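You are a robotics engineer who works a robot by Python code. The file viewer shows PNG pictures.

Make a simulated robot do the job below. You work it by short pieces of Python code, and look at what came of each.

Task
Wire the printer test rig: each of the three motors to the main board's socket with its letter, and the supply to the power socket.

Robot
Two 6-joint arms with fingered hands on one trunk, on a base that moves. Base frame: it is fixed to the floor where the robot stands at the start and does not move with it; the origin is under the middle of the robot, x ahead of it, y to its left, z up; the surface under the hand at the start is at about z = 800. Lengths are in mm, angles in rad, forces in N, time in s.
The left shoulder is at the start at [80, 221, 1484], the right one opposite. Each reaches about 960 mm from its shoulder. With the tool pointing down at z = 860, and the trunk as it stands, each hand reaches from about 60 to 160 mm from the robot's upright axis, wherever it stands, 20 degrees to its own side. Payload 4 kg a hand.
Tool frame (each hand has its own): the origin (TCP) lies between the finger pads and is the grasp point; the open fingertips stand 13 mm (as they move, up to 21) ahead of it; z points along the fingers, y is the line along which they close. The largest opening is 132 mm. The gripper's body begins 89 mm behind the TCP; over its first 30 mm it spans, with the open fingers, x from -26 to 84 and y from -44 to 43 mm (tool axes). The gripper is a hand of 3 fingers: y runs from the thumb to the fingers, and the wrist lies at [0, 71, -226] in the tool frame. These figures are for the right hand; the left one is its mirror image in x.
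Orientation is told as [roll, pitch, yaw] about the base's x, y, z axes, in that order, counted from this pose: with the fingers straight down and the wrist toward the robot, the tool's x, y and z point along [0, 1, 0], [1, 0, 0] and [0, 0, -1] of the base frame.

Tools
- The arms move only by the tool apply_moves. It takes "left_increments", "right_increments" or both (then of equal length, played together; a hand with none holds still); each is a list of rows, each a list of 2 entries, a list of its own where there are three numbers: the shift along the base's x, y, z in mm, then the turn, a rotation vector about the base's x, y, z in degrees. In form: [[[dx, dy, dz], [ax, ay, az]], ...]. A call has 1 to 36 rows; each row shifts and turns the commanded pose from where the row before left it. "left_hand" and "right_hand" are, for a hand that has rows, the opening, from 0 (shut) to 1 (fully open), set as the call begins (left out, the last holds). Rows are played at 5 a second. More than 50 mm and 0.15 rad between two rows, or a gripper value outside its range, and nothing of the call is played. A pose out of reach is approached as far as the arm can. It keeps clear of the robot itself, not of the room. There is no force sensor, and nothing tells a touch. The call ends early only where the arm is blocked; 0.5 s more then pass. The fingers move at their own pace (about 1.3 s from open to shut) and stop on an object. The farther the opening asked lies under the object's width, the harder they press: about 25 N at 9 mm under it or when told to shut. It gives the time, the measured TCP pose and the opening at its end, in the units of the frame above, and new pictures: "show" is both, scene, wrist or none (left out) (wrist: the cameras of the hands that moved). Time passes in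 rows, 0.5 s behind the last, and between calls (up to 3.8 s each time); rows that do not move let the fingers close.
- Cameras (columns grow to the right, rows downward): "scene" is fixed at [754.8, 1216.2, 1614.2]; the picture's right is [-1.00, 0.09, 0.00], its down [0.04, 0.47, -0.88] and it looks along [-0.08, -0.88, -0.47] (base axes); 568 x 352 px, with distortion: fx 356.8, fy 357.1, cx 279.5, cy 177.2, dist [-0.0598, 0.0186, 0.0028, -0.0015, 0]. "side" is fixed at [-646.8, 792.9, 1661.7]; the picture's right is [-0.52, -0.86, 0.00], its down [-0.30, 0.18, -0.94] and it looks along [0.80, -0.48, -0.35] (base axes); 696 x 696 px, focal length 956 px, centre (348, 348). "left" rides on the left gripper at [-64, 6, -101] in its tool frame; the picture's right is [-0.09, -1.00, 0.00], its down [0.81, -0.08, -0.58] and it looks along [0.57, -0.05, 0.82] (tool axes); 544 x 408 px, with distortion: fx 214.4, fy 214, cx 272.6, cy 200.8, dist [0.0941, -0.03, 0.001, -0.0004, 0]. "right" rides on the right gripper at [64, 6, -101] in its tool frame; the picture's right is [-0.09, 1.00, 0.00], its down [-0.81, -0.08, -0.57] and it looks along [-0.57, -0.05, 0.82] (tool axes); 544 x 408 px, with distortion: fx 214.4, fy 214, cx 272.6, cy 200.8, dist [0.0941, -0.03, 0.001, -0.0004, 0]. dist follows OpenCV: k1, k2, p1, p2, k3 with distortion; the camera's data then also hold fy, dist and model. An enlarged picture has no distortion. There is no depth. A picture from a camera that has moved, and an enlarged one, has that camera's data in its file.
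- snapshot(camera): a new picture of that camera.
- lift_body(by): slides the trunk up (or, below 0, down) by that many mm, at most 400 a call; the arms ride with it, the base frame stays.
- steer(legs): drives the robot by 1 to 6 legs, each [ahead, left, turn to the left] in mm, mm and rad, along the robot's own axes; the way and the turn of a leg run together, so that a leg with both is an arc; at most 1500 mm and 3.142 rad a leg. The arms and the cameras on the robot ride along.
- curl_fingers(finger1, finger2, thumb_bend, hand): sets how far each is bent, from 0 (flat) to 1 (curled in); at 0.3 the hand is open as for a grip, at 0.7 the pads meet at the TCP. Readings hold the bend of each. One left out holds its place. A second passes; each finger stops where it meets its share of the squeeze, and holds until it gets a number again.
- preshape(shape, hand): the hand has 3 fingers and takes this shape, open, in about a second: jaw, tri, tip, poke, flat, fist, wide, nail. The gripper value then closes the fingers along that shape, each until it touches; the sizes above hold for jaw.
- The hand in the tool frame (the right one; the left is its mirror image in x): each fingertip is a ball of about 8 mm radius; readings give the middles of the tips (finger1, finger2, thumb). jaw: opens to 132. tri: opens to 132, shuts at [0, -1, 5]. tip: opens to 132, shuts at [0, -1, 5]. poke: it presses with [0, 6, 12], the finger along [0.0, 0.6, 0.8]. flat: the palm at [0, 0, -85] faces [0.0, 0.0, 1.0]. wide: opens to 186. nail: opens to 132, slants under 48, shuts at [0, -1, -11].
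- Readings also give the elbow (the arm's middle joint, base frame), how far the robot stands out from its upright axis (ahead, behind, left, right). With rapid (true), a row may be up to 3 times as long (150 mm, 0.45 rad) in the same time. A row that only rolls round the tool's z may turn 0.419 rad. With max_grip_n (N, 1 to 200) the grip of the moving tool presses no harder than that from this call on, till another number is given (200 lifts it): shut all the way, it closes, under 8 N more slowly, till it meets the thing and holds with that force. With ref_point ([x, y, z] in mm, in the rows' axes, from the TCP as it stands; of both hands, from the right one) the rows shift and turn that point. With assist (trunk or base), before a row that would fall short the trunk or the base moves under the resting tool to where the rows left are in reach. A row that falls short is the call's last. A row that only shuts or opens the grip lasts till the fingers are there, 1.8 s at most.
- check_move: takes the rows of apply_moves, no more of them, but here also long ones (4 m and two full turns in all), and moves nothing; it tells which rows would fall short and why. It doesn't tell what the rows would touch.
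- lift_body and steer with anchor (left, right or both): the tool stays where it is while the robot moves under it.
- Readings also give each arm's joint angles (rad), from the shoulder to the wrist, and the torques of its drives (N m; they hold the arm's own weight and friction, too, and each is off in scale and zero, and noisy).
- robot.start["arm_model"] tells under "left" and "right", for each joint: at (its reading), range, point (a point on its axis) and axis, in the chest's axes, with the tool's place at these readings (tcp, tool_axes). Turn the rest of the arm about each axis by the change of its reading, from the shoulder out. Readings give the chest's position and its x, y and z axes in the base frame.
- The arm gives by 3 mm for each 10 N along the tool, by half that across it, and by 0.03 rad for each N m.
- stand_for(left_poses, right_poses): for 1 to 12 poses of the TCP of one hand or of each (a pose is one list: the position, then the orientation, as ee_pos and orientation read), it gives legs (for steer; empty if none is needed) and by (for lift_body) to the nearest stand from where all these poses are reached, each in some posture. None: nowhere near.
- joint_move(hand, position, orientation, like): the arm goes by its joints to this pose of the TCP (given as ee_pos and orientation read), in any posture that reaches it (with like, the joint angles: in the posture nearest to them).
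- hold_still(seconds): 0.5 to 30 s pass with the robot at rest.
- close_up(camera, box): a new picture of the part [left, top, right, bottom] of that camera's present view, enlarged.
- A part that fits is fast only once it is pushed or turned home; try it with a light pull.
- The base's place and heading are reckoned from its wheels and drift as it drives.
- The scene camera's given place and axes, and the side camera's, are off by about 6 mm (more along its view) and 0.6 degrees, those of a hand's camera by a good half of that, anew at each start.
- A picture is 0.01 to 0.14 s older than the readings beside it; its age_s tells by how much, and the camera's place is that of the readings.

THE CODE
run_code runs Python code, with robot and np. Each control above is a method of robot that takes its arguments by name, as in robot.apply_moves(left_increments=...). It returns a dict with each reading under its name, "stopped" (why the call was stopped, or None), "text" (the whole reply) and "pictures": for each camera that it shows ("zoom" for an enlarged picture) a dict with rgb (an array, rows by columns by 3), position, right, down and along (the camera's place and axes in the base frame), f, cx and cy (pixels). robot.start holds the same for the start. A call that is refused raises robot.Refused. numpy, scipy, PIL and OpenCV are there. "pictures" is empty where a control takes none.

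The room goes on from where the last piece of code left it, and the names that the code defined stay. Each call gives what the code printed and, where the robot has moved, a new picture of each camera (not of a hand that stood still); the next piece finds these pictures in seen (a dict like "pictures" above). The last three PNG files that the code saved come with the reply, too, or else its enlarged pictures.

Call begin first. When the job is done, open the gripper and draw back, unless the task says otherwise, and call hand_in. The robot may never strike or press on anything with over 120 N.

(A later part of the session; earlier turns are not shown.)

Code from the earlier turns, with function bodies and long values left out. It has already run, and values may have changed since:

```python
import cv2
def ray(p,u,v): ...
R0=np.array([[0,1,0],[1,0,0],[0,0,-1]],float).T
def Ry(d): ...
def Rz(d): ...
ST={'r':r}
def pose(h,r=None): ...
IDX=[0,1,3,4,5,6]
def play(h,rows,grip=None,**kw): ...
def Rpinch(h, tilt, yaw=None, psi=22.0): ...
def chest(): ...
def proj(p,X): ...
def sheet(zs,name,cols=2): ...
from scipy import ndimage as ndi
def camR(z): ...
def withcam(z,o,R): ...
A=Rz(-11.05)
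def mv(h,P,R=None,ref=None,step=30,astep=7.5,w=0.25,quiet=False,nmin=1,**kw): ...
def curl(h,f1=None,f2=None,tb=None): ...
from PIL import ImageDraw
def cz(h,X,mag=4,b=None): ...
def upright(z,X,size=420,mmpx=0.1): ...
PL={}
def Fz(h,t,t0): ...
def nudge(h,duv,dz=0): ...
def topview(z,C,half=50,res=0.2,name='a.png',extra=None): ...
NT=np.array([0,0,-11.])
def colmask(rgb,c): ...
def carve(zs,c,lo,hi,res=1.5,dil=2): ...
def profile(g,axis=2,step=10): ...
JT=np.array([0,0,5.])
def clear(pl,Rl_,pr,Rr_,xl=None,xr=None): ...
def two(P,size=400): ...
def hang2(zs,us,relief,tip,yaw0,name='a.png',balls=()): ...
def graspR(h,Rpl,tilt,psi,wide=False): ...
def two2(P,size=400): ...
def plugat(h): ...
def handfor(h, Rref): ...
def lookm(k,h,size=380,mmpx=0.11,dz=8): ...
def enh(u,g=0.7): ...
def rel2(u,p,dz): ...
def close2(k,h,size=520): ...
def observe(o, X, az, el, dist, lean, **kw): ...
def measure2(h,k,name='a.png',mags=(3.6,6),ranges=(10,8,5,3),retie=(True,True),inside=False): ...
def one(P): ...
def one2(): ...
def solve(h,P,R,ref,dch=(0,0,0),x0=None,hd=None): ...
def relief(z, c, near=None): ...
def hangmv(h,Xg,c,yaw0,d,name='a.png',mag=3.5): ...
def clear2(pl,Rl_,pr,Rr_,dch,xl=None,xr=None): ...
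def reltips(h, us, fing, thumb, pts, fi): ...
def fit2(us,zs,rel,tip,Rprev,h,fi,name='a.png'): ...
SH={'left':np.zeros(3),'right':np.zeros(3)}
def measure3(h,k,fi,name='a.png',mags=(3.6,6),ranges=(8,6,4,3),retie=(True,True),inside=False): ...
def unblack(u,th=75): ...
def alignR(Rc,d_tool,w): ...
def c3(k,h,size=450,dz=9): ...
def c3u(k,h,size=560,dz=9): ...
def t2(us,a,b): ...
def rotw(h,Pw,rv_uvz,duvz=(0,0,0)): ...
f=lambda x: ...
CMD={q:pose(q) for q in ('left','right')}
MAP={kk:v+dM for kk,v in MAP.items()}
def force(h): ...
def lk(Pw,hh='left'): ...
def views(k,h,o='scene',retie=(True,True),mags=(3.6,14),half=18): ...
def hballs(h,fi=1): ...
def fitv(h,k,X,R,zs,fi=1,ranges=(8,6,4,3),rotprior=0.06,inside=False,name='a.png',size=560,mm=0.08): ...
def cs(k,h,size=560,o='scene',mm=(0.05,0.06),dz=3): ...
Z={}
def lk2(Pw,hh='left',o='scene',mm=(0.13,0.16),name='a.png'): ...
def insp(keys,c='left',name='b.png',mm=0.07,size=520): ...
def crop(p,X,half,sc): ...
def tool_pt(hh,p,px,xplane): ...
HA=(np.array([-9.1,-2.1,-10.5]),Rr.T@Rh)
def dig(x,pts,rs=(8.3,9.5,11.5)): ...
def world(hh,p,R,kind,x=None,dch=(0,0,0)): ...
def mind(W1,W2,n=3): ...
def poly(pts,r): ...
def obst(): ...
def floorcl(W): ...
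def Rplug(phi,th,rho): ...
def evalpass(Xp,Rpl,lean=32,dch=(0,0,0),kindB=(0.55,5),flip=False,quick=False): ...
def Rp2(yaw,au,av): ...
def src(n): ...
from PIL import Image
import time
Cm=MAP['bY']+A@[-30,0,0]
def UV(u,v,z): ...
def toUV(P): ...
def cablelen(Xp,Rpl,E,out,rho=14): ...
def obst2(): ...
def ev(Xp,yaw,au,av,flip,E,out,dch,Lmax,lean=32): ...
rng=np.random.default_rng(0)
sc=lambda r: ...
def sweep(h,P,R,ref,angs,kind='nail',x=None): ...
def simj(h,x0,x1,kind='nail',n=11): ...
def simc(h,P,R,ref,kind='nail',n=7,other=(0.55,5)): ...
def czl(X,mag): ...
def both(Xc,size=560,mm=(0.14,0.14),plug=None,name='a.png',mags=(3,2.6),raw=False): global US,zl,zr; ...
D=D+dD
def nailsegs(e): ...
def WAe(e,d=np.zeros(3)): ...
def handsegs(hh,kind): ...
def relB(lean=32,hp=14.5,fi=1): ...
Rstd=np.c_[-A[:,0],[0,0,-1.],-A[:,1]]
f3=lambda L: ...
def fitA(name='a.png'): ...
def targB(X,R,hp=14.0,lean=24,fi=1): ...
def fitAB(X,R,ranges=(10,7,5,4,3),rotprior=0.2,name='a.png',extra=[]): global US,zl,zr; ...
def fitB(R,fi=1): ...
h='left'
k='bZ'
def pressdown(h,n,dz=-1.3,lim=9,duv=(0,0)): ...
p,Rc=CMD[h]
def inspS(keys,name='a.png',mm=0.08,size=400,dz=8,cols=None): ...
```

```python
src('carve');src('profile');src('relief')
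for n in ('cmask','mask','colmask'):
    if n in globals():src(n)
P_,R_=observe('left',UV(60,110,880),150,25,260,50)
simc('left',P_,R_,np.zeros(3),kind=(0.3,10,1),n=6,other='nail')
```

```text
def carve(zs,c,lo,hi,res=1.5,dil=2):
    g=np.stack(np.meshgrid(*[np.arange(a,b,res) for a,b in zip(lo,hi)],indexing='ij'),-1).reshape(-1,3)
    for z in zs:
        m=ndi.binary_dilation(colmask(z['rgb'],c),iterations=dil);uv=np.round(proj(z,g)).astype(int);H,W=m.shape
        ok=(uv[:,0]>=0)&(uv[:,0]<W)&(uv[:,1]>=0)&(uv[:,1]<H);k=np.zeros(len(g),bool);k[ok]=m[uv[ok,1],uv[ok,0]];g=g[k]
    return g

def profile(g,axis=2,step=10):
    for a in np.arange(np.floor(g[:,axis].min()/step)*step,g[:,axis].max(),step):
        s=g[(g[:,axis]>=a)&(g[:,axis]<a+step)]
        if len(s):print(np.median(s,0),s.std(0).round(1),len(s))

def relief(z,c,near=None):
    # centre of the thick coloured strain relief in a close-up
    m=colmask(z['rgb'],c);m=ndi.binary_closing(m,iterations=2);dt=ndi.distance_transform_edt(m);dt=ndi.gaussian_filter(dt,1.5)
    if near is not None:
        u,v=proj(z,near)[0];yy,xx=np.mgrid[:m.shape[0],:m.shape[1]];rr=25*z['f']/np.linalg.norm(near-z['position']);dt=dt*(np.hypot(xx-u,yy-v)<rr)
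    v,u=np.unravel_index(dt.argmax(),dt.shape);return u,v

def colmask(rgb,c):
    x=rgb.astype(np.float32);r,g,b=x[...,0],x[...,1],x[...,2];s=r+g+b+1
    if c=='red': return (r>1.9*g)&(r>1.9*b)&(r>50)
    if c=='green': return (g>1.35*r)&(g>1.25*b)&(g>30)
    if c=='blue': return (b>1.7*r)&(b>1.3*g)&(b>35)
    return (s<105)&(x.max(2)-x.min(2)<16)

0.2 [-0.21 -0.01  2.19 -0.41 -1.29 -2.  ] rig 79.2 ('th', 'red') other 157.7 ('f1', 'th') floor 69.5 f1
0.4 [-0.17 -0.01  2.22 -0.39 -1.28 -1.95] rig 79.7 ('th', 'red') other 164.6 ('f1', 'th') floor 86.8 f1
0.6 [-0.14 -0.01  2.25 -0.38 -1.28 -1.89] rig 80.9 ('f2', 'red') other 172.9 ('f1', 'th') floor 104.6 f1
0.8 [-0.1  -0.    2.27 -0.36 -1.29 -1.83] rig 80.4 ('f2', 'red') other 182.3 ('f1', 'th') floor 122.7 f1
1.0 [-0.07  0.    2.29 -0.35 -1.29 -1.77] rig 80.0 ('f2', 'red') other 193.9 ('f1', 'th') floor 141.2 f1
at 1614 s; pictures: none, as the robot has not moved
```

```python
mv('left',P_,R_,ref=np.zeros(3),step=20);curl('left',0.0,0.0,0.1);ST['r']=robot.hold_still(seconds=1)
zl=czl(UV(55,120,910)-D,1.5);zl=withcam(zl,zl['position']+D+[2,-3,-2],camR(zl));z1=cz('scene',UV(55,120,910),4.5);z1=withcam(z1,z1['position']+SH['scene'],camR(z1));z2=cz('side',UV(55,120,910),3.2)
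sheet([cv2.resize(q['rgb'],(int(q['rgb'].shape[1]*480/q['rgb'].shape[0]),480)) for q in (zl,)],'a.png',1);Image.fromarray(z1['rgb']).save('b.png');Image.fromarray(z2['rgb']).save('c.png')
for c in ('red','green','blue'):
    g=carve([zl,z1],c,(760,120,815),(920,370,1040),res=1.5,dil=1);g=np.c_[((g-Cm)@A)[:,:2],g[:,2]];print(c,len(g));profile(g,1,10);globals()['G'+c]=g
```

```text
left pinch [755.62 299.46 977.11] read-cmd [-0.08 -0.92  1.16] q [-0.08, 0.0, 0.0, 2.309, -0.356, -1.306, -1.763]
left tips [[-11.9, 103.3, -13.4], [11.7, 86.3, -2.8], [-0.4, -91.4, -4.6]] [0.0, 0.19, 0.13]
red 12006
[ 56.7  -12.07 863.  ] [2.6 1.2 2.5] 84
[ 80.7  -5.  837.5] [13.4  2.6 16. ] 236
[ 73.22   4.52 848.  ] [3.7 2.9 4.9] 136
[ 65.29  15.27 861.5 ] [2.7 2.9 3.7] 113
[ 58.26  26.81 867.5 ] [12.9  2.8 11.8] 193
[ 32.39  34.76 864.5 ] [10.9  2.6 12.2] 490
[ 48.89  45.01 887.  ] [13.9  2.9  7.9] 229
[ 48.04  55.6  897.5 ] [27.3  2.9  6.6] 321
[ 64.4   65.79 911.  ] [27.4  2.9  6.1] 572
[ 71.04  75.53 921.5 ] [24.9  2.9  5.2] 871
[ 68.71  85.21 930.5 ] [22.1  2.9  4.7] 1089
[ 65.48  94.93 938.  ] [19.7  2.9  4.2] 1084
[ 60.23 104.71 947.  ] [18.6  2.9  3.6] 928
[ 55.83 114.7  954.5 ] [18.7  2.9  3.2] 755
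[ 50.85 124.67 962.  ] [18.6  2.9  3.1] 596
[ 47.04 135.01 971.  ] [18.9  2.9  2.8] 413
[ 56.34 145.88 977.  ] [23.3  2.8 55.3] 602
[ 61.21 154.14 980.  ] [30.3  2.6 74.8] 1072
[ 42.12 163.26 984.5 ] [18.7  2.6  1.5] 455
[  9.92 174.27 984.5 ] [6.8 2.8 1.3] 172
[ 17.15 185.99 980.  ] [27.4  2.8 47. ] 192
[ 33.81 194.19 965.  ] [19.8  2.9 11.7] 230
[ 77.96 207.32 890.  ] [11.9  2.7 28.7] 864
[ 83.12 211.39 864.5 ] [8.5 0.9 8.4] 298
[ 97.87 228.76 825.5 ] [1.4 2.3 3.2] 7
[ 97.58 230.23 826.25] [0.8 0.5 1.2] 4
green 4366
[ 27.87 -13.76 932.  ] [ 5.   2.5 29.8] 949
[ 28.49  -6.13 888.5 ] [ 5.1  2.7 39.5] 1203
[ 24.96   2.12 864.5 ] [ 5.3  2.3 54.9] 133
[ 13.52  13.33 986.  ] [ 3.3  3.  16.4] 11
[ 11.05  26.57 992.75] [1.4 2.4 5.2] 38
[  9.3  35.4 995. ] [1.8 2.9 3.1] 72
[  8.    44.67 995.  ] [2.  3.  4.8] 96
[  7.74  55.4  992.  ] [2.5 2.8 4.3] 154
[  8.94  65.11 987.5 ] [2.5 2.9 2.8] 148
[  9.85  75.55 980.  ] [3.4 2.8 3.9] 188
[ 13.97  85.11 971.  ] [5.9 2.8 5.4] 246
[ 20.77  95.36 957.5 ] [10.4  2.7  7.9] 274
[ 39.03 105.92 936.5 ] [18.8  2.7 12.6] 264
[ 52.29 113.39 923.  ] [25.3  2.9 15.1] 170
[ 68.8  127.31 879.5 ] [34.2  2.6 37.7] 301
[ 74.11 131.43 857.  ] [3.  1.1 6.9] 119
blue 14276
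[  2.54 -21.35 836.  ] [9.5 1.5 9.6] 85
[ 18.46 -15.51 827.  ] [3.6 2.9 5.1] 320
[ 14.93  -6.38 836.75] [2.5 2.7 4. ] 156
[ -6.79   5.56 818.  ] [13.7  2.9 14.5] 42
[ -8.25  16.33 818.  ] [3.7 2.7 3.3] 125
[ -1.74  26.01 819.5 ] [5.2 2.7 3.8] 373
[ -5.56  35.46 825.5 ] [5.5 2.9 5.9] 627
[ -8.17  45.74 824.  ] [19.   2.9  8.8] 915
[ -5.21  55.4  824.  ] [22.8  2.9  9.2] 1447
[ -1.36  65.1  827.  ] [16.4  2.9 11.4] 1626
[ -8.39  74.88 842.  ] [17.   2.9 15.3] 1778
[ -8.95  84.89 836.  ] [16.2  2.8 19.4] 1933
[ -6.88  94.77 834.5 ] [19.   2.9 18. ] 1477
[ -5.39 103.88 840.5 ] [25.3  2.9 24.2] 884
[ 18.48 115.47 845.  ] [25.1  2.8 42.3] 857
[ 16.73 124.31 854.  ] [26.   2.9 31.8] 849
[-11.21 136.63 879.5 ] [13.2  3.  10.2] 516
[-28.83 142.86 899.  ] [6.6 1.9 8.7] 266
at 1618 s; pictures: scene, left, side, a.png, b.png, c.png
```

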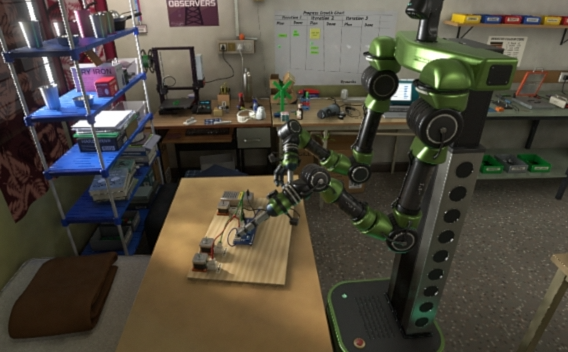

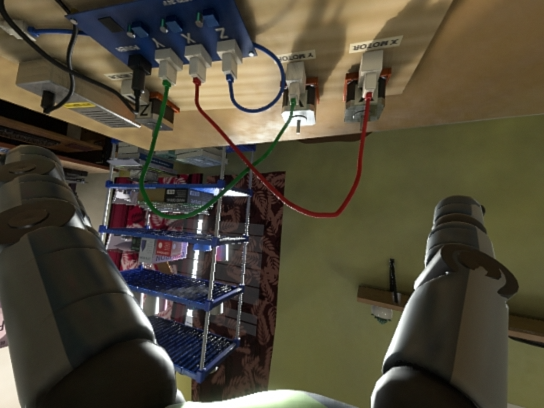

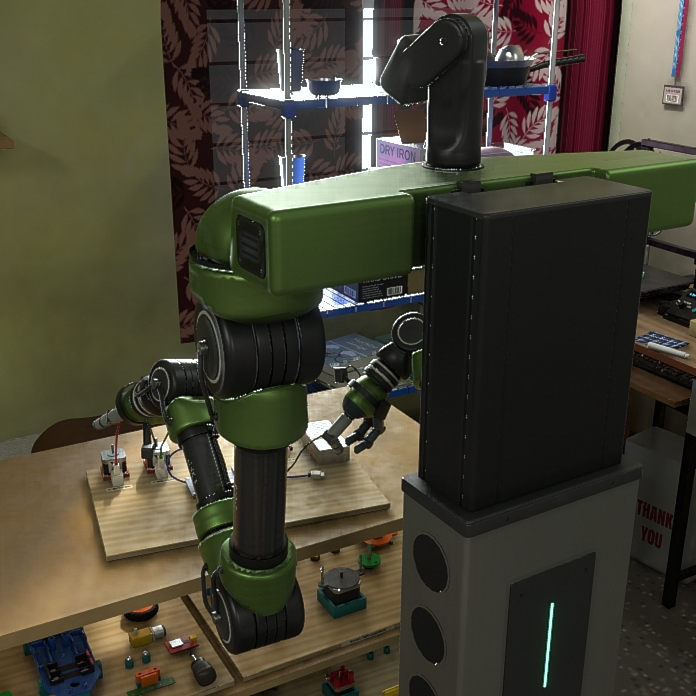

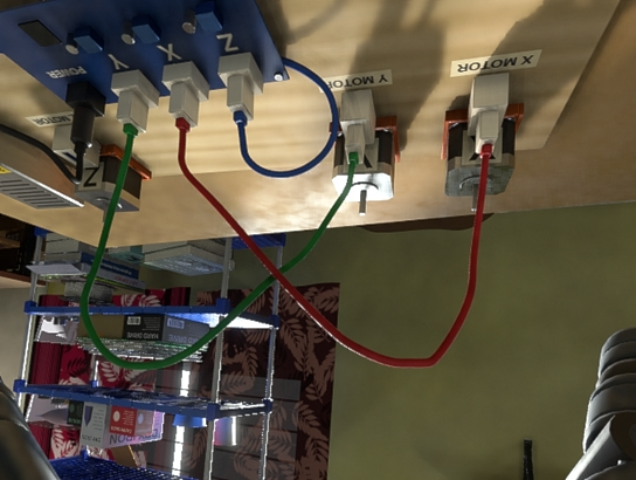

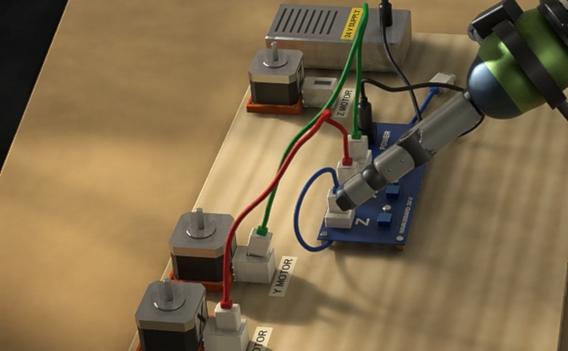

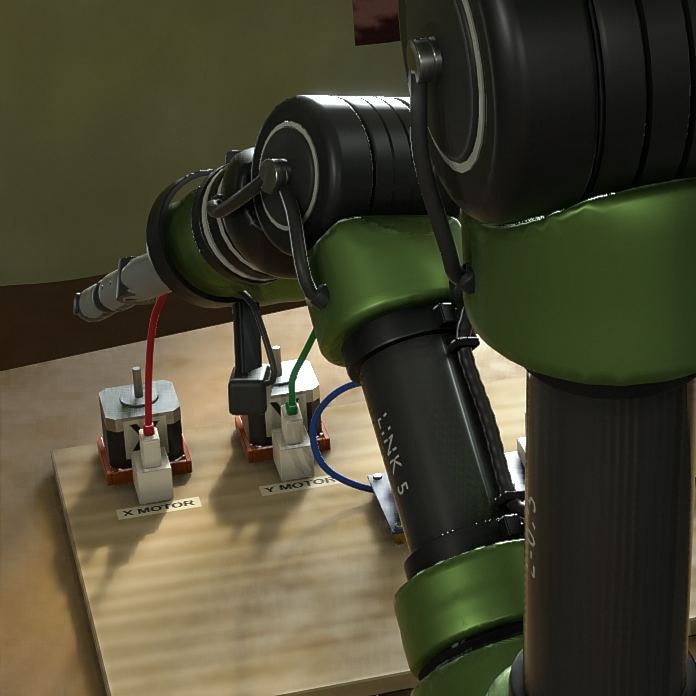

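```python
curl('left',0.6,0.62,0.63)
Rl=Rpinch('left',-25,60,0)
if simc('left',[660,540,985],Rl,JT,kind=(0.55,5),n=4,other='nail'): mv('left',[660,540,985],Rl,ref=JT)
h='right';Rn=Rz(40+90)@Rz(180)@R0
if simc(h,UV(-70,-130,900),Rn,NT,n=4): mv(h,UV(-70,-130,900),Rn,ref=NT,step=25,grip=0.6)
a=cz('right',UV(0,-110,830),1.3);topview(a,UV(0,-110,816),half=110,res=0.3,name='a.png');Image.fromarray(a['rgb']).resize((1088,816)).save('b.png')
z1=cz('scene',UV(10,-90,840),7);z1=withcam(z1,z1['position']+SH['scene'],camR(z1));z2=cz('side',UV(10,-90,840),6);sheet([cv2.resize(z1['rgb'],(842,520)),cv2.resize(z2['rgb'],(520,520))],'c.png',2) if False else Image.fromarray(np.hstack([cv2.resize(z1['rgb'],(842,520)),cv2.resize(z2['rgb'],(520,520))])).save('c.png')
```

```text
left tips [[-11.5, 41.0, 11.0], [11.9, 44.9, 12.8], [-0.8, -25.2, 7.0]] [0.48, 0.46, 0.64]
0.33 [ 0.15  0.03  2.36 -0.2  -1.45 -2.03] rig 140.1 ('f2', 'red') other 289.2 ('f1', 'th') floor 146.2 f1
0.67 [ 0.36  0.11  2.36 -0.09 -1.6  -2.27] rig 208.5 ('f2', 'red') other 325.7 ('upper', 'upper') floor 151.7 f1
1.0 [ 0.54  0.2   2.32 -0.04 -1.72 -2.49] rig 281.3 ('f2', 'red') other 325.7 ('upper', 'upper') floor 170.7 f1
left pinch [664.28 536.95 987.76] read-cmd [-1.27 -1.56 -0.23] q [0.541, 0.195, 0.0, 2.342, -0.03, -1.731, -2.484]
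0.3333333333333333 None
at 1622 s; pictures: scene, left, side, a.png, b.png, c.png
```

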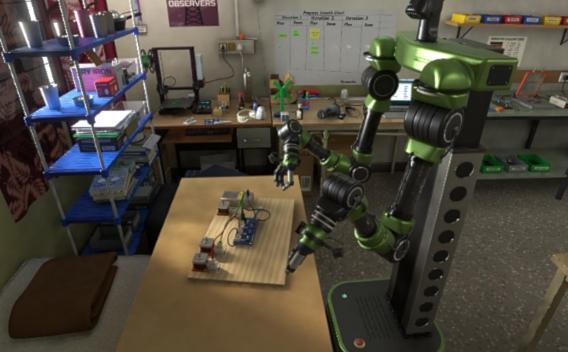

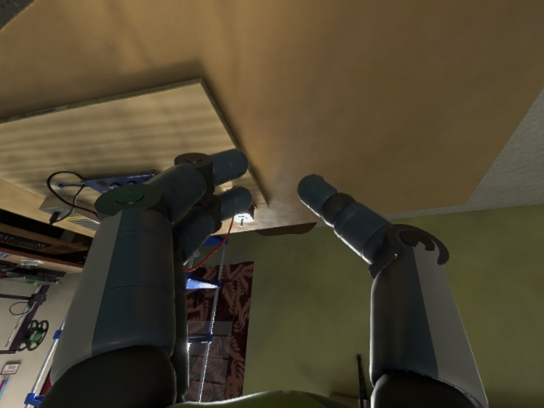

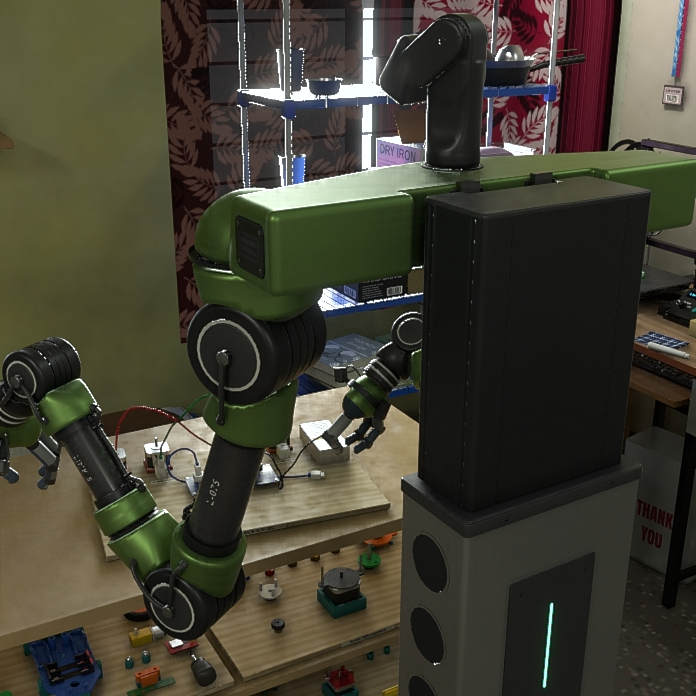

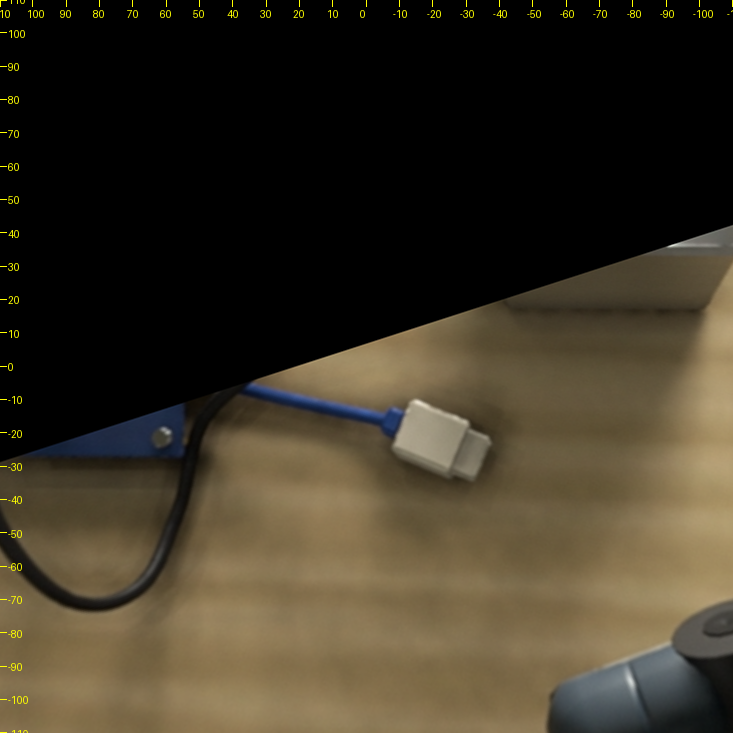

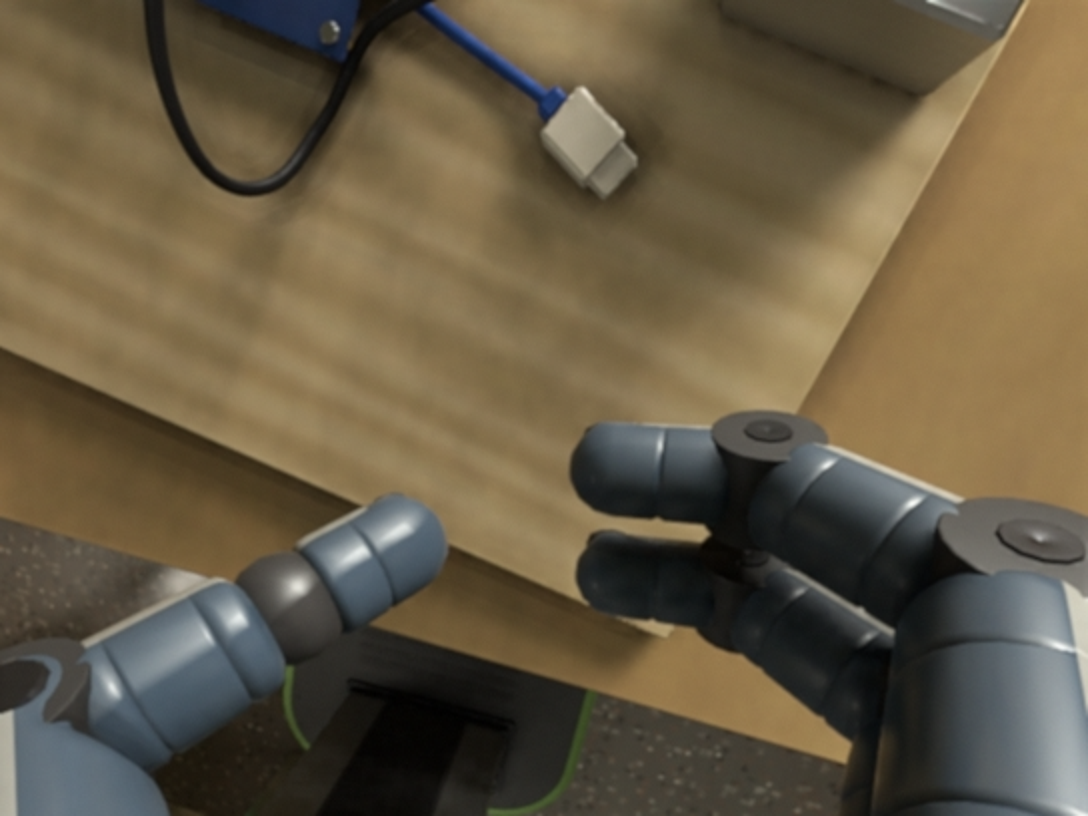

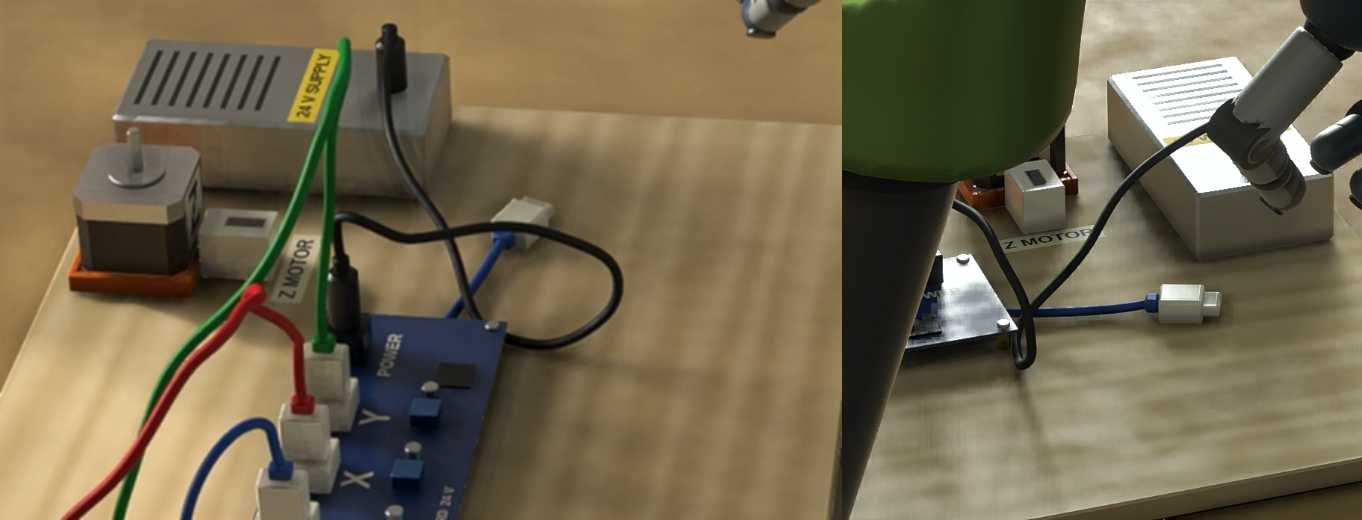

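```python
def obst2():
    O=obst()
    O['red']=poly([UV(30,36,833),UV(30,36,872),UV(35,60,903),UV(28,100,940),UV(20,140,974),UV(15,172,985),UV(36,195,962),UV(76,208,892),UV(83,212,833)],6)
    O['green']=poly([UV(30,0,833),UV(28,-6,890),UV(24,-12,945),UV(12,15,988),UV(8,50,994),UV(12,82,974),UV(35,104,940),UV(66,124,885),UV(83,133,833)],6)
    O['sup']=[(UV(26,v,z),UV(135,v,z),8) for v in (-160,-182,-204) for z in (837,)]+[(UV(26,-160,821),UV(135,-160,821),8),(UV(26,-160,837),UV(26,-204,837),8),(UV(26,-160,821),UV(26,-204,821),8)]
    O['supbarrel']=[(MAP['sup'],MAP['sup']+[0,0,45],6)]
    return O
def ev2(Xp,yaw,au,av,dch,Lmax,lean=30,E=UV(28,-62,817)):
    Rb_=Rp2(yaw,au,av);Rpl=Rb_@Ry(180)
    L,bd,pts=cablelen(Xp,Rb_,E,-A[:,1])
    if L>Lmax:return None
    hb,Rb=relB(lean,14,0);RB=Rb_@Rb.T;pB=Xp-RB@hb;RA=Rpl@HA[1].T;pA=Xp-RA@HA[0];z3=np.zeros(3);kB=(0,9,0)
    WA,WB=world('right',pA,RA,'nail'),world('left',pB,RB,kB)
    if floorcl(WA)[0]<22 or floorcl(WB)[0]<10:return None
    xb=solve('left',pB,RB,z3,dch,np.array([-.2,0.2,1.7,0,-1.5,-1.3]))
    if xb is None or xb[4]>-0.3 or xb[5]>0.5 or xb[4]<-1.93:return None
    xa=solve('right',pA,RA,z3,dch,np.array([-.2,.1,1.6,1,-1.5,.5]))
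    if xa is None or xa[4]>-0.25 or xa[4]<-1.9:return None
    WA,WB=world('right',pA,RA,'nail',xa,dch),world('left',pB,RB,kB,xb,dch);O=obst2()
    big=lambda W:{n:v for n,v in W.items() if n not in('f1','f2','th')}
    hh=min(mind(big(WA),WB,1)[0],mind(WA,big(WB),1)[0]);oa=mind(WA,O,1)[0];ob=mind(WB,O,1)[0]
    cb=mind({'c':poly(pts[1:],2)},{n:WB[n] for n in('f1','f2','th')},1)[0]
    return dict(X=toUV(Xp).round().tolist(),ang=(round(yaw),round(au),round(av)),dch=dch,L=round(L),bd=round(bd),cb=(float(cb[0]),cb[2]),hh=(float(hh[0]),)+hh[1:],oa=(float(oa[0]),)+oa[1:],ob=(float(ob[0]),)+ob[1:],fl=(float(floorcl(WA)[0]),float(floorcl(WB)[0])),xa=xa.round(2).tolist(),xb=xb.round(2).tolist())
t0=time.time();R2=[];n=0
while time.time()-t0<55:
    n+=1
    r=ev2(UV(rng.uniform(-55,20),rng.uniform(-130,-75),rng.uniform(845,875)),rng.uniform(-70,5),rng.uniform(-55,-15),rng.uniform(-25,25),(0,[0,-100][rng.integers(2)],[0,70,130][rng.integers(3)]),108)
    if r:R2.append(r)
sc=lambda r:min(r['hh'][0]+10,r['oa'][0],r['ob'][0],r['cb'][0]*3+15)
R2.sort(key=sc,reverse=True);print(n,len(R2))
for r in R2[:16]:print(r)
```

```text
2918 795
{'X': [-3.0, -100.0, 874.0], 'ang': (-38, -48, -24), 'dch': (0, -100, 70), 'L': 104, 'bd': -99, 'cb': (8.6, 'th'), 'hh': (20.7, 'cam', 'f2'), 'oa': (38.6, 'f1', 'barrel'), 'ob': (32.2, 'th', 'barrel'), 'fl': (54.2, 31.7), 'xa': [-0.23, 0.3, 1.49, 0.72, -1.86, 0.35], 'xb': [-0.04, 0.14, 1.64, 0.42, -1.51, -1.14]}
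{'X': [-21.0, -111.0, 861.0], 'ang': (-22, -51, -20), 'dch': (0, -100, 130), 'L': 104, 'bd': -124, 'cb': (16.1, 'f1'), 'hh': (20.7, 'cam', 'f2'), 'oa': (37.0, 'f2', 'supbarrel'), 'ob': (59.1, 'th', 'sockets'), 'fl': (42.1, 19.3), 'xa': [-0.21, 0.36, 1.21, 0.65, -1.9, 0.05], 'xb': [-0.11, 0.01, 1.59, 0.38, -1.29, -0.91]}
{'X': [-35.0, -82.0, 846.0], 'ang': (-39, -43, -14), 'dch': (0, 0, 70), 'L': 100, 'bd': -138, 'cb': (15.9, 'f1'), 'hh': (20.7, 'cam', 'f2'), 'oa': (42.7, 'f1', 'barrel'), 'ob': (45.5, 'th', 'sockets'), 'fl': (25.7, 12.6), 'xa': [-0.03, 0.15, 1.56, 0.86, -1.85, 0.3], 'xb': [-0.25, 0.19, 1.57, 0.28, -1.55, -1.08]}
{'X': [-29.0, -78.0, 848.0], 'ang': (-28, -26, -7), 'dch': (0, -100, 130), 'L': 106, 'bd': -146, 'cb': (16.5, 'f1'), 'hh': (20.7, 'cam', 'f2'), 'oa': (31.0, 'f2', 'sup'), 'ob': (42.4, 'box', 'green'), 'fl': (26.5, 27.5), 'xa': [-0.15, 0.27, 1.07, 1.1, -1.6, -0.12], 'xb': [-0.19, 0.09, 1.63, -0.04, -1.5, -1.07]}
{'X': [-30.0, -84.0, 853.0], 'ang': (-48, -41, -22), 'dch': (0, -100, 70), 'L': 102, 'bd': -124, 'cb': (16.0, 'th'), 'hh': (20.7, 'cam', 'f2'), 'oa': (44.6, 'f1', 'barrel'), 'ob': (40.6, 'th', 'sockets'), 'fl': (33.6, 17.8), 'xa': [-0.28, 0.14, 1.61, 0.77, -1.58, 0.46], 'xb': [-0.01, 0.14, 1.62, 0.38, -1.54, -1.4]}
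{'X': [-36.0, -122.0, 863.0], 'ang': (-50, -51, -25), 'dch': (0, -100, 130), 'L': 107, 'bd': -110, 'cb': (14.8, 'f1'), 'hh': (20.7, 'cam', 'f2'), 'oa': (38.6, 'f2', 'supbarrel'), 'ob': (36.4, 'box', 'green'), 'fl': (43.7, 18.0), 'xa': [-0.25, 0.15, 1.52, 0.67, -1.66, 0.47], 'xb': [-0.04, 0.16, 1.38, 0.52, -1.42, -1.4]}
{'X': [-17.0, -83.0, 847.0], 'ang': (-29, -30, -10), 'dch': (0, 0, 70), 'L': 99, 'bd': -135, 'cb': (17.2, 'th'), 'hh': (20.7, 'cam', 'f2'), 'oa': (30.7, 'f2', 'sup'), 'ob': (33.7, 'th', 'sockets'), 'fl': (26.5, 23.2), 'xa': [0.06, 0.24, 1.34, 1.0, -1.88, -0.01], 'xb': [-0.38, 0.2, 1.64, -0.01, -1.58, -0.87]}
{'X': [-36.0, -101.0, 851.0], 'ang': (-35, -38, -8), 'dch': (0, 0, 70), 'L': 103, 'bd': -127, 'cb': (15.8, 'f1'), 'hh': (20.7, 'cam', 'f2'), 'oa': (35.2, 'f2', 'sup'), 'ob': (38.4, 'box', 'green'), 'fl': (30.0, 22.7), 'xa': [0.06, 0.15, 1.53, 0.96, -1.89, 0.22], 'xb': [-0.34, 0.22, 1.6, 0.15, -1.63, -0.99]}
{'X': [-35.0, -99.0, 863.0], 'ang': (-53, -45, -25), 'dch': (0, 0, 70), 'L': 107, 'bd': -112, 'cb': (14.8, 'th'), 'hh': (20.7, 'cam', 'f2'), 'oa': (51.1, 'f2', 'supbarrel'), 'ob': (38.4, 'box', 'green'), 'fl': (43.5, 23.0), 'xa': [-0.05, 0.08, 1.74, 0.74, -1.79, 0.4], 'xb': [-0.23, 0.2, 1.54, 0.41, -1.47, -1.23]}
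{'X': [-44.0, -89.0, 845.0], 'ang': (-32, -41, -9), 'dch': (0, -100, 0), 'L': 106, 'bd': -142, 'cb': (15.3, 'f1'), 'hh': (20.7, 'cam', 'f2'), 'oa': (39.9, 'f2', 'sup'), 'ob': (57.8, 'box', 'green'), 'fl': (24.1, 14.7), 'xa': [-0.21, 0.21, 1.66, 0.97, -1.86, 0.52], 'xb': [-0.08, 0.16, 1.85, 0.25, -1.87, -1.12]}
{'X': [-21.0, -89.0, 858.0], 'ang': (-20, -48, -2), 'dch': (0, -100, 130), 'L': 99, 'bd': -135, 'cb': (16.4, 'f1'), 'hh': (20.7, 'cam', 'f2'), 'oa': (34.1, 'f1', 'barrel'), 'ob': (30.8, 'f2', 'green'), 'fl': (35.5, 24.8), 'xa': [-0.2, 0.39, 1.08, 0.86, -1.82, 0.22], 'xb': [-0.07, 0.18, 1.46, 0.3, -1.58, -1.06]}
{'X': [-28.0, -87.0, 851.0], 'ang': (-50, -48, -21), 'dch': (0, -100, 130), 'L': 93, 'bd': -123, 'cb': (16.3, 'f1'), 'hh': (20.7, 'cam', 'f2'), 'oa': (42.6, 'f1', 'barrel'), 'ob': (32.4, 'box', 'red'), 'fl': (31.8, 10.2), 'xa': [-0.3, 0.18, 1.41, 0.72, -1.52, 0.47], 'xb': [0.01, 0.22, 1.3, 0.47, -1.44, -1.5]}
{'X': [-41.0, -89.0, 855.0], 'ang': (-52, -43, -20), 'dch': (0, -100, 130), 'L': 107, 'bd': -122, 'cb': (16.0, 'f1'), 'hh': (20.7, 'cam', 'f2'), 'oa': (55.5, 'f2', 'sup'), 'ob': (42.3, 'box', 'green'), 'fl': (36.5, 20.9), 'xa': [-0.3, 0.09, 1.5, 0.78, -1.42, 0.44], 'xb': [-0.01, 0.17, 1.42, 0.39, -1.45, -1.52]}
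{'X': [-38.0, -103.0, 846.0], 'ang': (-12, -45, -4), 'dch': (0, -100, 130), 'L': 104, 'bd': -147, 'cb': (15.0, 'f1'), 'hh': (20.7, 'cam', 'f2'), 'oa': (31.9, 'f2', 'sup'), 'ob': (61.9, 'f2', 'green'), 'fl': (23.9, 14.2), 'xa': [-0.17, 0.39, 1.03, 0.82, -1.89, 0.02], 'xb': [-0.14, 0.05, 1.59, 0.23, -1.51, -0.85]}
{'X': [-30.0, -92.0, 860.0], 'ang': (-51, -53, -25), 'dch': (0, 0, 130), 'L': 98, 'bd': -119, 'cb': (16.0, 'f1'), 'hh': (20.7, 'cam', 'f2'), 'oa': (45.3, 'f1', 'barrel'), 'ob': (34.9, 'f2', 'green'), 'fl': (40.2, 12.8), 'xa': [-0.1, 0.16, 1.5, 0.65, -1.77, 0.37], 'xb': [-0.18, 0.24, 1.24, 0.53, -1.34, -1.31]}
{'X': [-23.0, -93.0, 854.0], 'ang': (-33, -50, -21), 'dch': (0, -100, 70), 'L': 97, 'bd': -127, 'cb': (16.6, 'f1'), 'hh': (20.7, 'cam', 'f2'), 'oa': (38.4, 'f1', 'barrel'), 'ob': (44.6, 'th', 'sockets'), 'fl': (34.6, 11.6), 'xa': [-0.25, 0.29, 1.45, 0.72, -1.88, 0.33], 'xb': [-0.03, 0.08, 1.65, 0.43, -1.5, -1.1]}
at 1622 s; pictures: none, as the robot has not moved
```

```python
for lean in (26,32,38):
    hb,Rb=relB(lean,14,0);RBs=Rstd@Rb.T
    for dz in (0,60,100):
        x=solve('left',MAP['mZ'],RBs,hb,(0,0,dz),x0=np.array([-.6,.7,1.1,-.6,-1.8,-.6]));W=world('left',MAP['mZ']-RBs@hb,RBs,(0,0,0),x,(0,0,dz));O=obst2();O.pop('mZ')
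        print(lean,dz,None if x is None else x.round(2),f3(mind(W,O,3)))
def lift(by):
    r=robot.lift_body(by=by);ST['r']=r
    for hh in ('left','right'):CMD[hh]=pose(hh)
    print(r['stopped'],chest())
lift(90)
z1=cz('scene',UV(-10,-100,845),6.5);z1=withcam(z1,z1['position']+SH['scene'],camR(z1));z2=cz('side',UV(-10,-100,845),6)
Image.fromarray(np.hstack([cv2.resize(z1['rgb'],(842,520)),cv2.resize(z2['rgb'],(520,520))])).save('a.png')
print([proj(z2,P)[0].round() for P in (MAP['mZ'],UV(-21,-58,823),UV(38,-58,823))],z2['rgb'].shape)
```

```text
26 0 [-0.61  0.76  0.99 -0.54 -1.91 -0.61] [(11.4, 'th', 'barrel'), (26.3, 'f1', 'sup'), (32.3, 'palm', 'green')]
26 60 [-0.61  0.76  0.8  -0.52 -1.75 -0.51] [(11.4, 'th', 'barrel'), (26.3, 'f1', 'sup'), (32.3, 'palm', 'green')]
26 100 [-0.61  0.8   0.61 -0.51 -1.62 -0.44] [(11.4, 'th', 'barrel'), (26.3, 'f1', 'sup'), (32.3, 'palm', 'green')]
32 0 [-0.63  0.68  1.11 -0.58 -1.86 -0.57] [(9.3, 'th', 'barrel'), (26.2, 'f1', 'sup'), (32.1, 'palm', 'green')]
32 60 [-0.63  0.67  0.94 -0.56 -1.72 -0.48] [(9.3, 'th', 'barrel'), (26.2, 'f1', 'sup'), (32.1, 'palm', 'green')]
32 100 [-0.63  0.7   0.78 -0.55 -1.6  -0.4 ] [(9.3, 'th', 'barrel'), (26.2, 'f1', 'sup'), (32.1, 'palm', 'green')]
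38 0 [-0.64  0.61  1.2  -0.62 -1.81 -0.52] [(8.2, 'th', 'barrel'), (26.1, 'f1', 'sup'), (29.0, 'th', 'sockets')]
38 60 [-0.65  0.6   1.04 -0.6  -1.67 -0.43] [(8.2, 'th', 'barrel'), (26.1, 'f1', 'sup'), (29.0, 'th', 'sockets')]
38 100 [-0.65  0.62  0.89 -0.6  -1.56 -0.35] [(8.2, 'th', 'barrel'), (26.1, 'f1', 'sup'), (29.0, 'th', 'sockets')]
None [ 165.6  136.2 1383.4]
[array([277., 254.]), array([228., 450.]), array([174., 365.])] (696, 696, 3)
at 1624 s; pictures: scene, right, left, side, a.png
```

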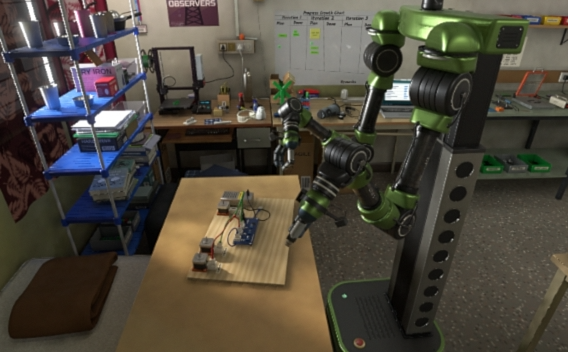

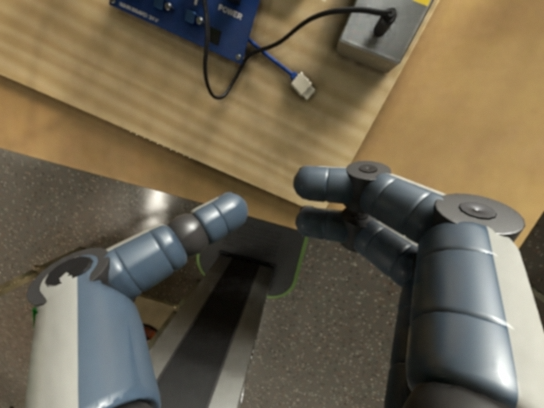

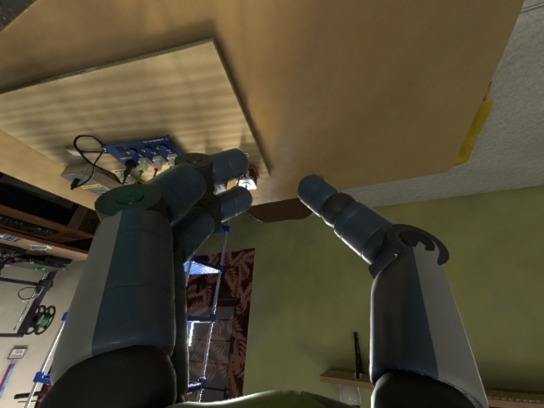

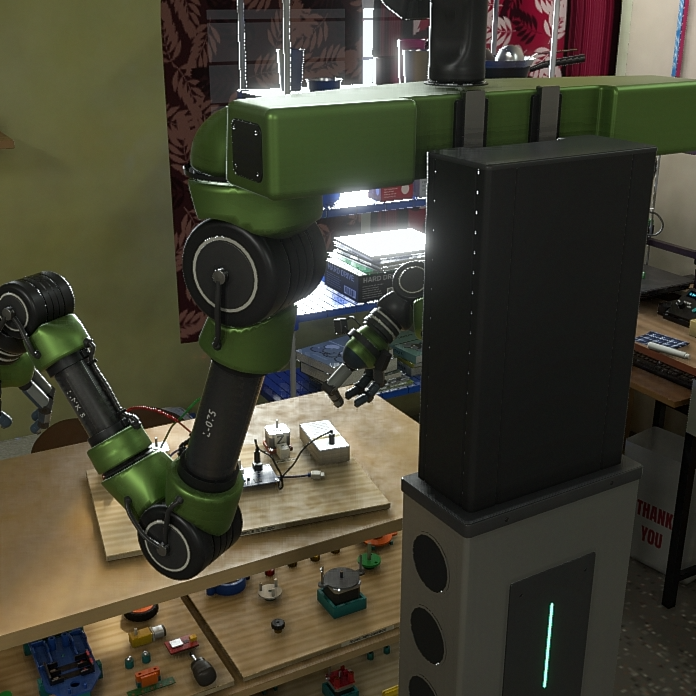

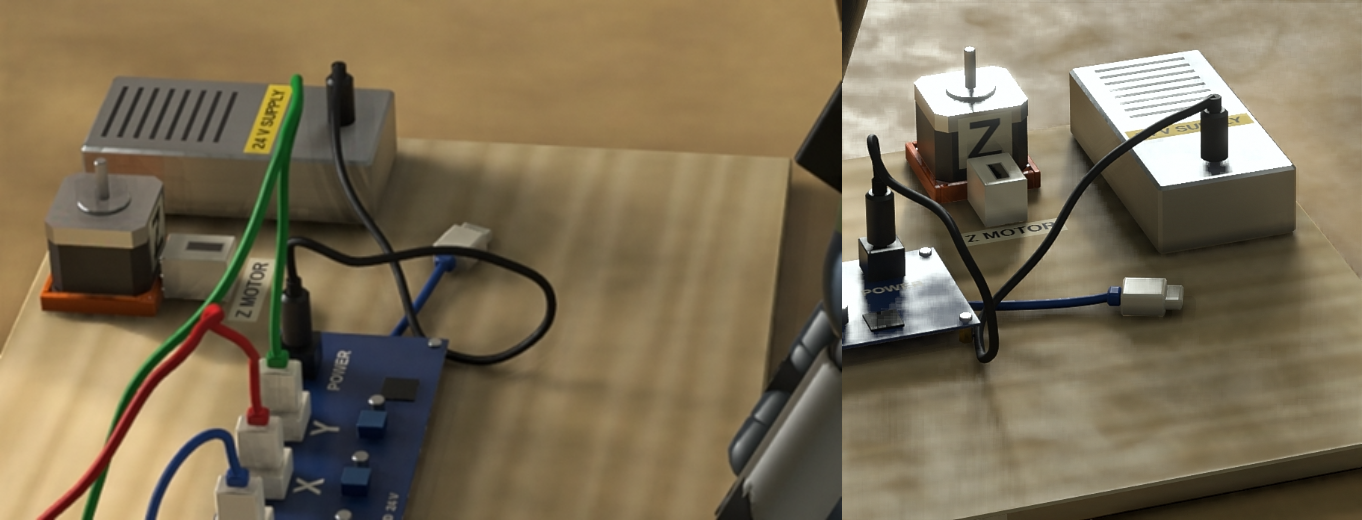

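```python
def shift_to(z,px,P):
    o,d=ray(z,*px);e=P-o;e=e-d*(e@d);return withcam(z,z['position']+e,camR(z)),e
z2t,SHside=shift_to(z2,((999-842)*696/520,172*696/520),MAP['mZ']);print(SHside)
zr=cz('right',UV(-10,-100,845),1.6)
def dark(rgb,c): 
    return colmask(rgb,c) if c!='dark' else (rgb.astype(float).sum(2)<190)&(rgb.max(2).astype(float)-rgb.min(2)<28)
_cm=globals().get('_cm',colmask)
def colmask(rgb,c): return _cm(rgb,c) if c!='dark' else (rgb.astype(float).sum(2)<200)&(rgb.max(2).astype(float)-rgb.min(2)<28)
def carveUV(zs,c,lo,hi,res=1.5,dil=2):
    g=np.stack(np.meshgrid(*[np.arange(a,b,res) for a,b in zip(lo,hi)],indexing='ij'),-1).reshape(-1,3);w=np.c_[Cm[:2]+g[:,:2]@A[:2,:2].T,g[:,2]]
    for z in zs:
        m=ndi.binary_dilation(colmask(z['rgb'],c),iterations=dil);uv=np.round(proj(z,w)).astype(int);H,W=m.shape
        ok=(uv[:,0]>=0)&(uv[:,0]<W)&(uv[:,1]>=0)&(uv[:,1]<H);kk=np.zeros(len(g),bool);kk[ok]=m[uv[ok,1],uv[ok,0]];g=g[kk];w=w[kk]
    return g
g=carveUV([z1,z2t],'dark',(-110,-200,814),(55,0,905),dil=2)
import matplotlib;matplotlib.use('Agg');import matplotlib.pyplot as plt
def plot3(g,name='a.png'):
    f,ax=plt.subplots(1,2,figsize=(12,6));s_=ax[0].scatter(-g[:,1],g[:,0],c=g[:,2],s=3,cmap='jet');ax[0].set_aspect('equal');ax[0].set_xlabel('-v');ax[0].grid();plt.colorbar(s_)
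    ax[1].scatter(-g[:,1],g[:,2],c=g[:,0],s=3,cmap='jet');ax[1].set_aspect('equal');ax[1].grid();f.tight_layout();f.savefig(name,dpi=90);plt.close(f)
plot3(g);Image.fromarray(zr['rgb']).save('b.png')
```

```text
[-12.85 -17.46  -7.3 ]
Traceback (most recent call last):
  File "code375", line 17, in <module>
    import matplotlib;matplotlib.use('Agg');import matplotlib.pyplot as plt
    ^^^^^^^^^^^^^^^^^
ModuleNotFoundError: No module named 'matplotlib'
at 1624 s; pictures: 3380_zoom.png
```

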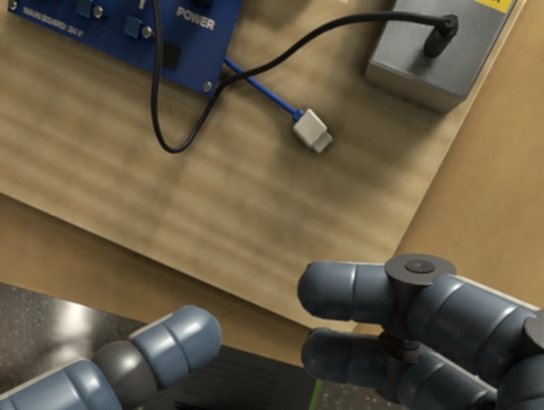

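```python
def plot3(g,name='a.png',s=2.8):
    im=Image.new('RGB',(1300,620),'white');d=ImageDraw.Draw(im)
    f1=lambda u,v:(20+(-v+10)*s,20+(70-u)*s);f2=lambda v,z:(680+(-v+10)*s,20+(960-z)*s)
    for a in range(-200,11,20):
        d.line([f1(70,a),f1(-130,a)],fill=(220,220,220));d.text(f1(76,a),str(a),fill=0);d.line([f2(a,960),f2(a,810)],fill=(220,220,220));d.text(f2(a,966),str(a),fill=0)
    for a in range(-120,71,20):d.line([f1(a,10),f1(a,-205)],fill=(220,220,220));d.text(f1(a,16),str(a),fill=0)
    for a in range(820,961,20):d.line([f2(10,a),f2(-205,a)],fill=(220,220,220));d.text(f2(18,a),str(a),fill=0)
    cm=cv2.applyColorMap(np.arange(256,dtype=np.uint8)[:,None],cv2.COLORMAP_JET)[:,0,::-1]
    for u,v,z in g:
        x,y=f1(u,v);d.ellipse([x-1.5,y-1.5,x+1.5,y+1.5],fill=tuple(int(c) for c in cm[int(np.clip((z-814)/85*255,0,255))]))
        x,y=f2(v,z);d.ellipse([x-1.5,y-1.5,x+1.5,y+1.5],fill=tuple(int(c) for c in cm[int(np.clip((u+100)/150*255,0,255))]))
    im.save(name)
g=carveUV([z1,z2t],'dark',(-110,-200,814),(55,0,905),dil=2);plot3(g)
g3=carveUV([z1,zr],'dark',(-110,-200,814),(55,0,905),dil=2);plot3(g3,'b.png')
```

```text
at 1624 s; pictures: a.png, b.png
```

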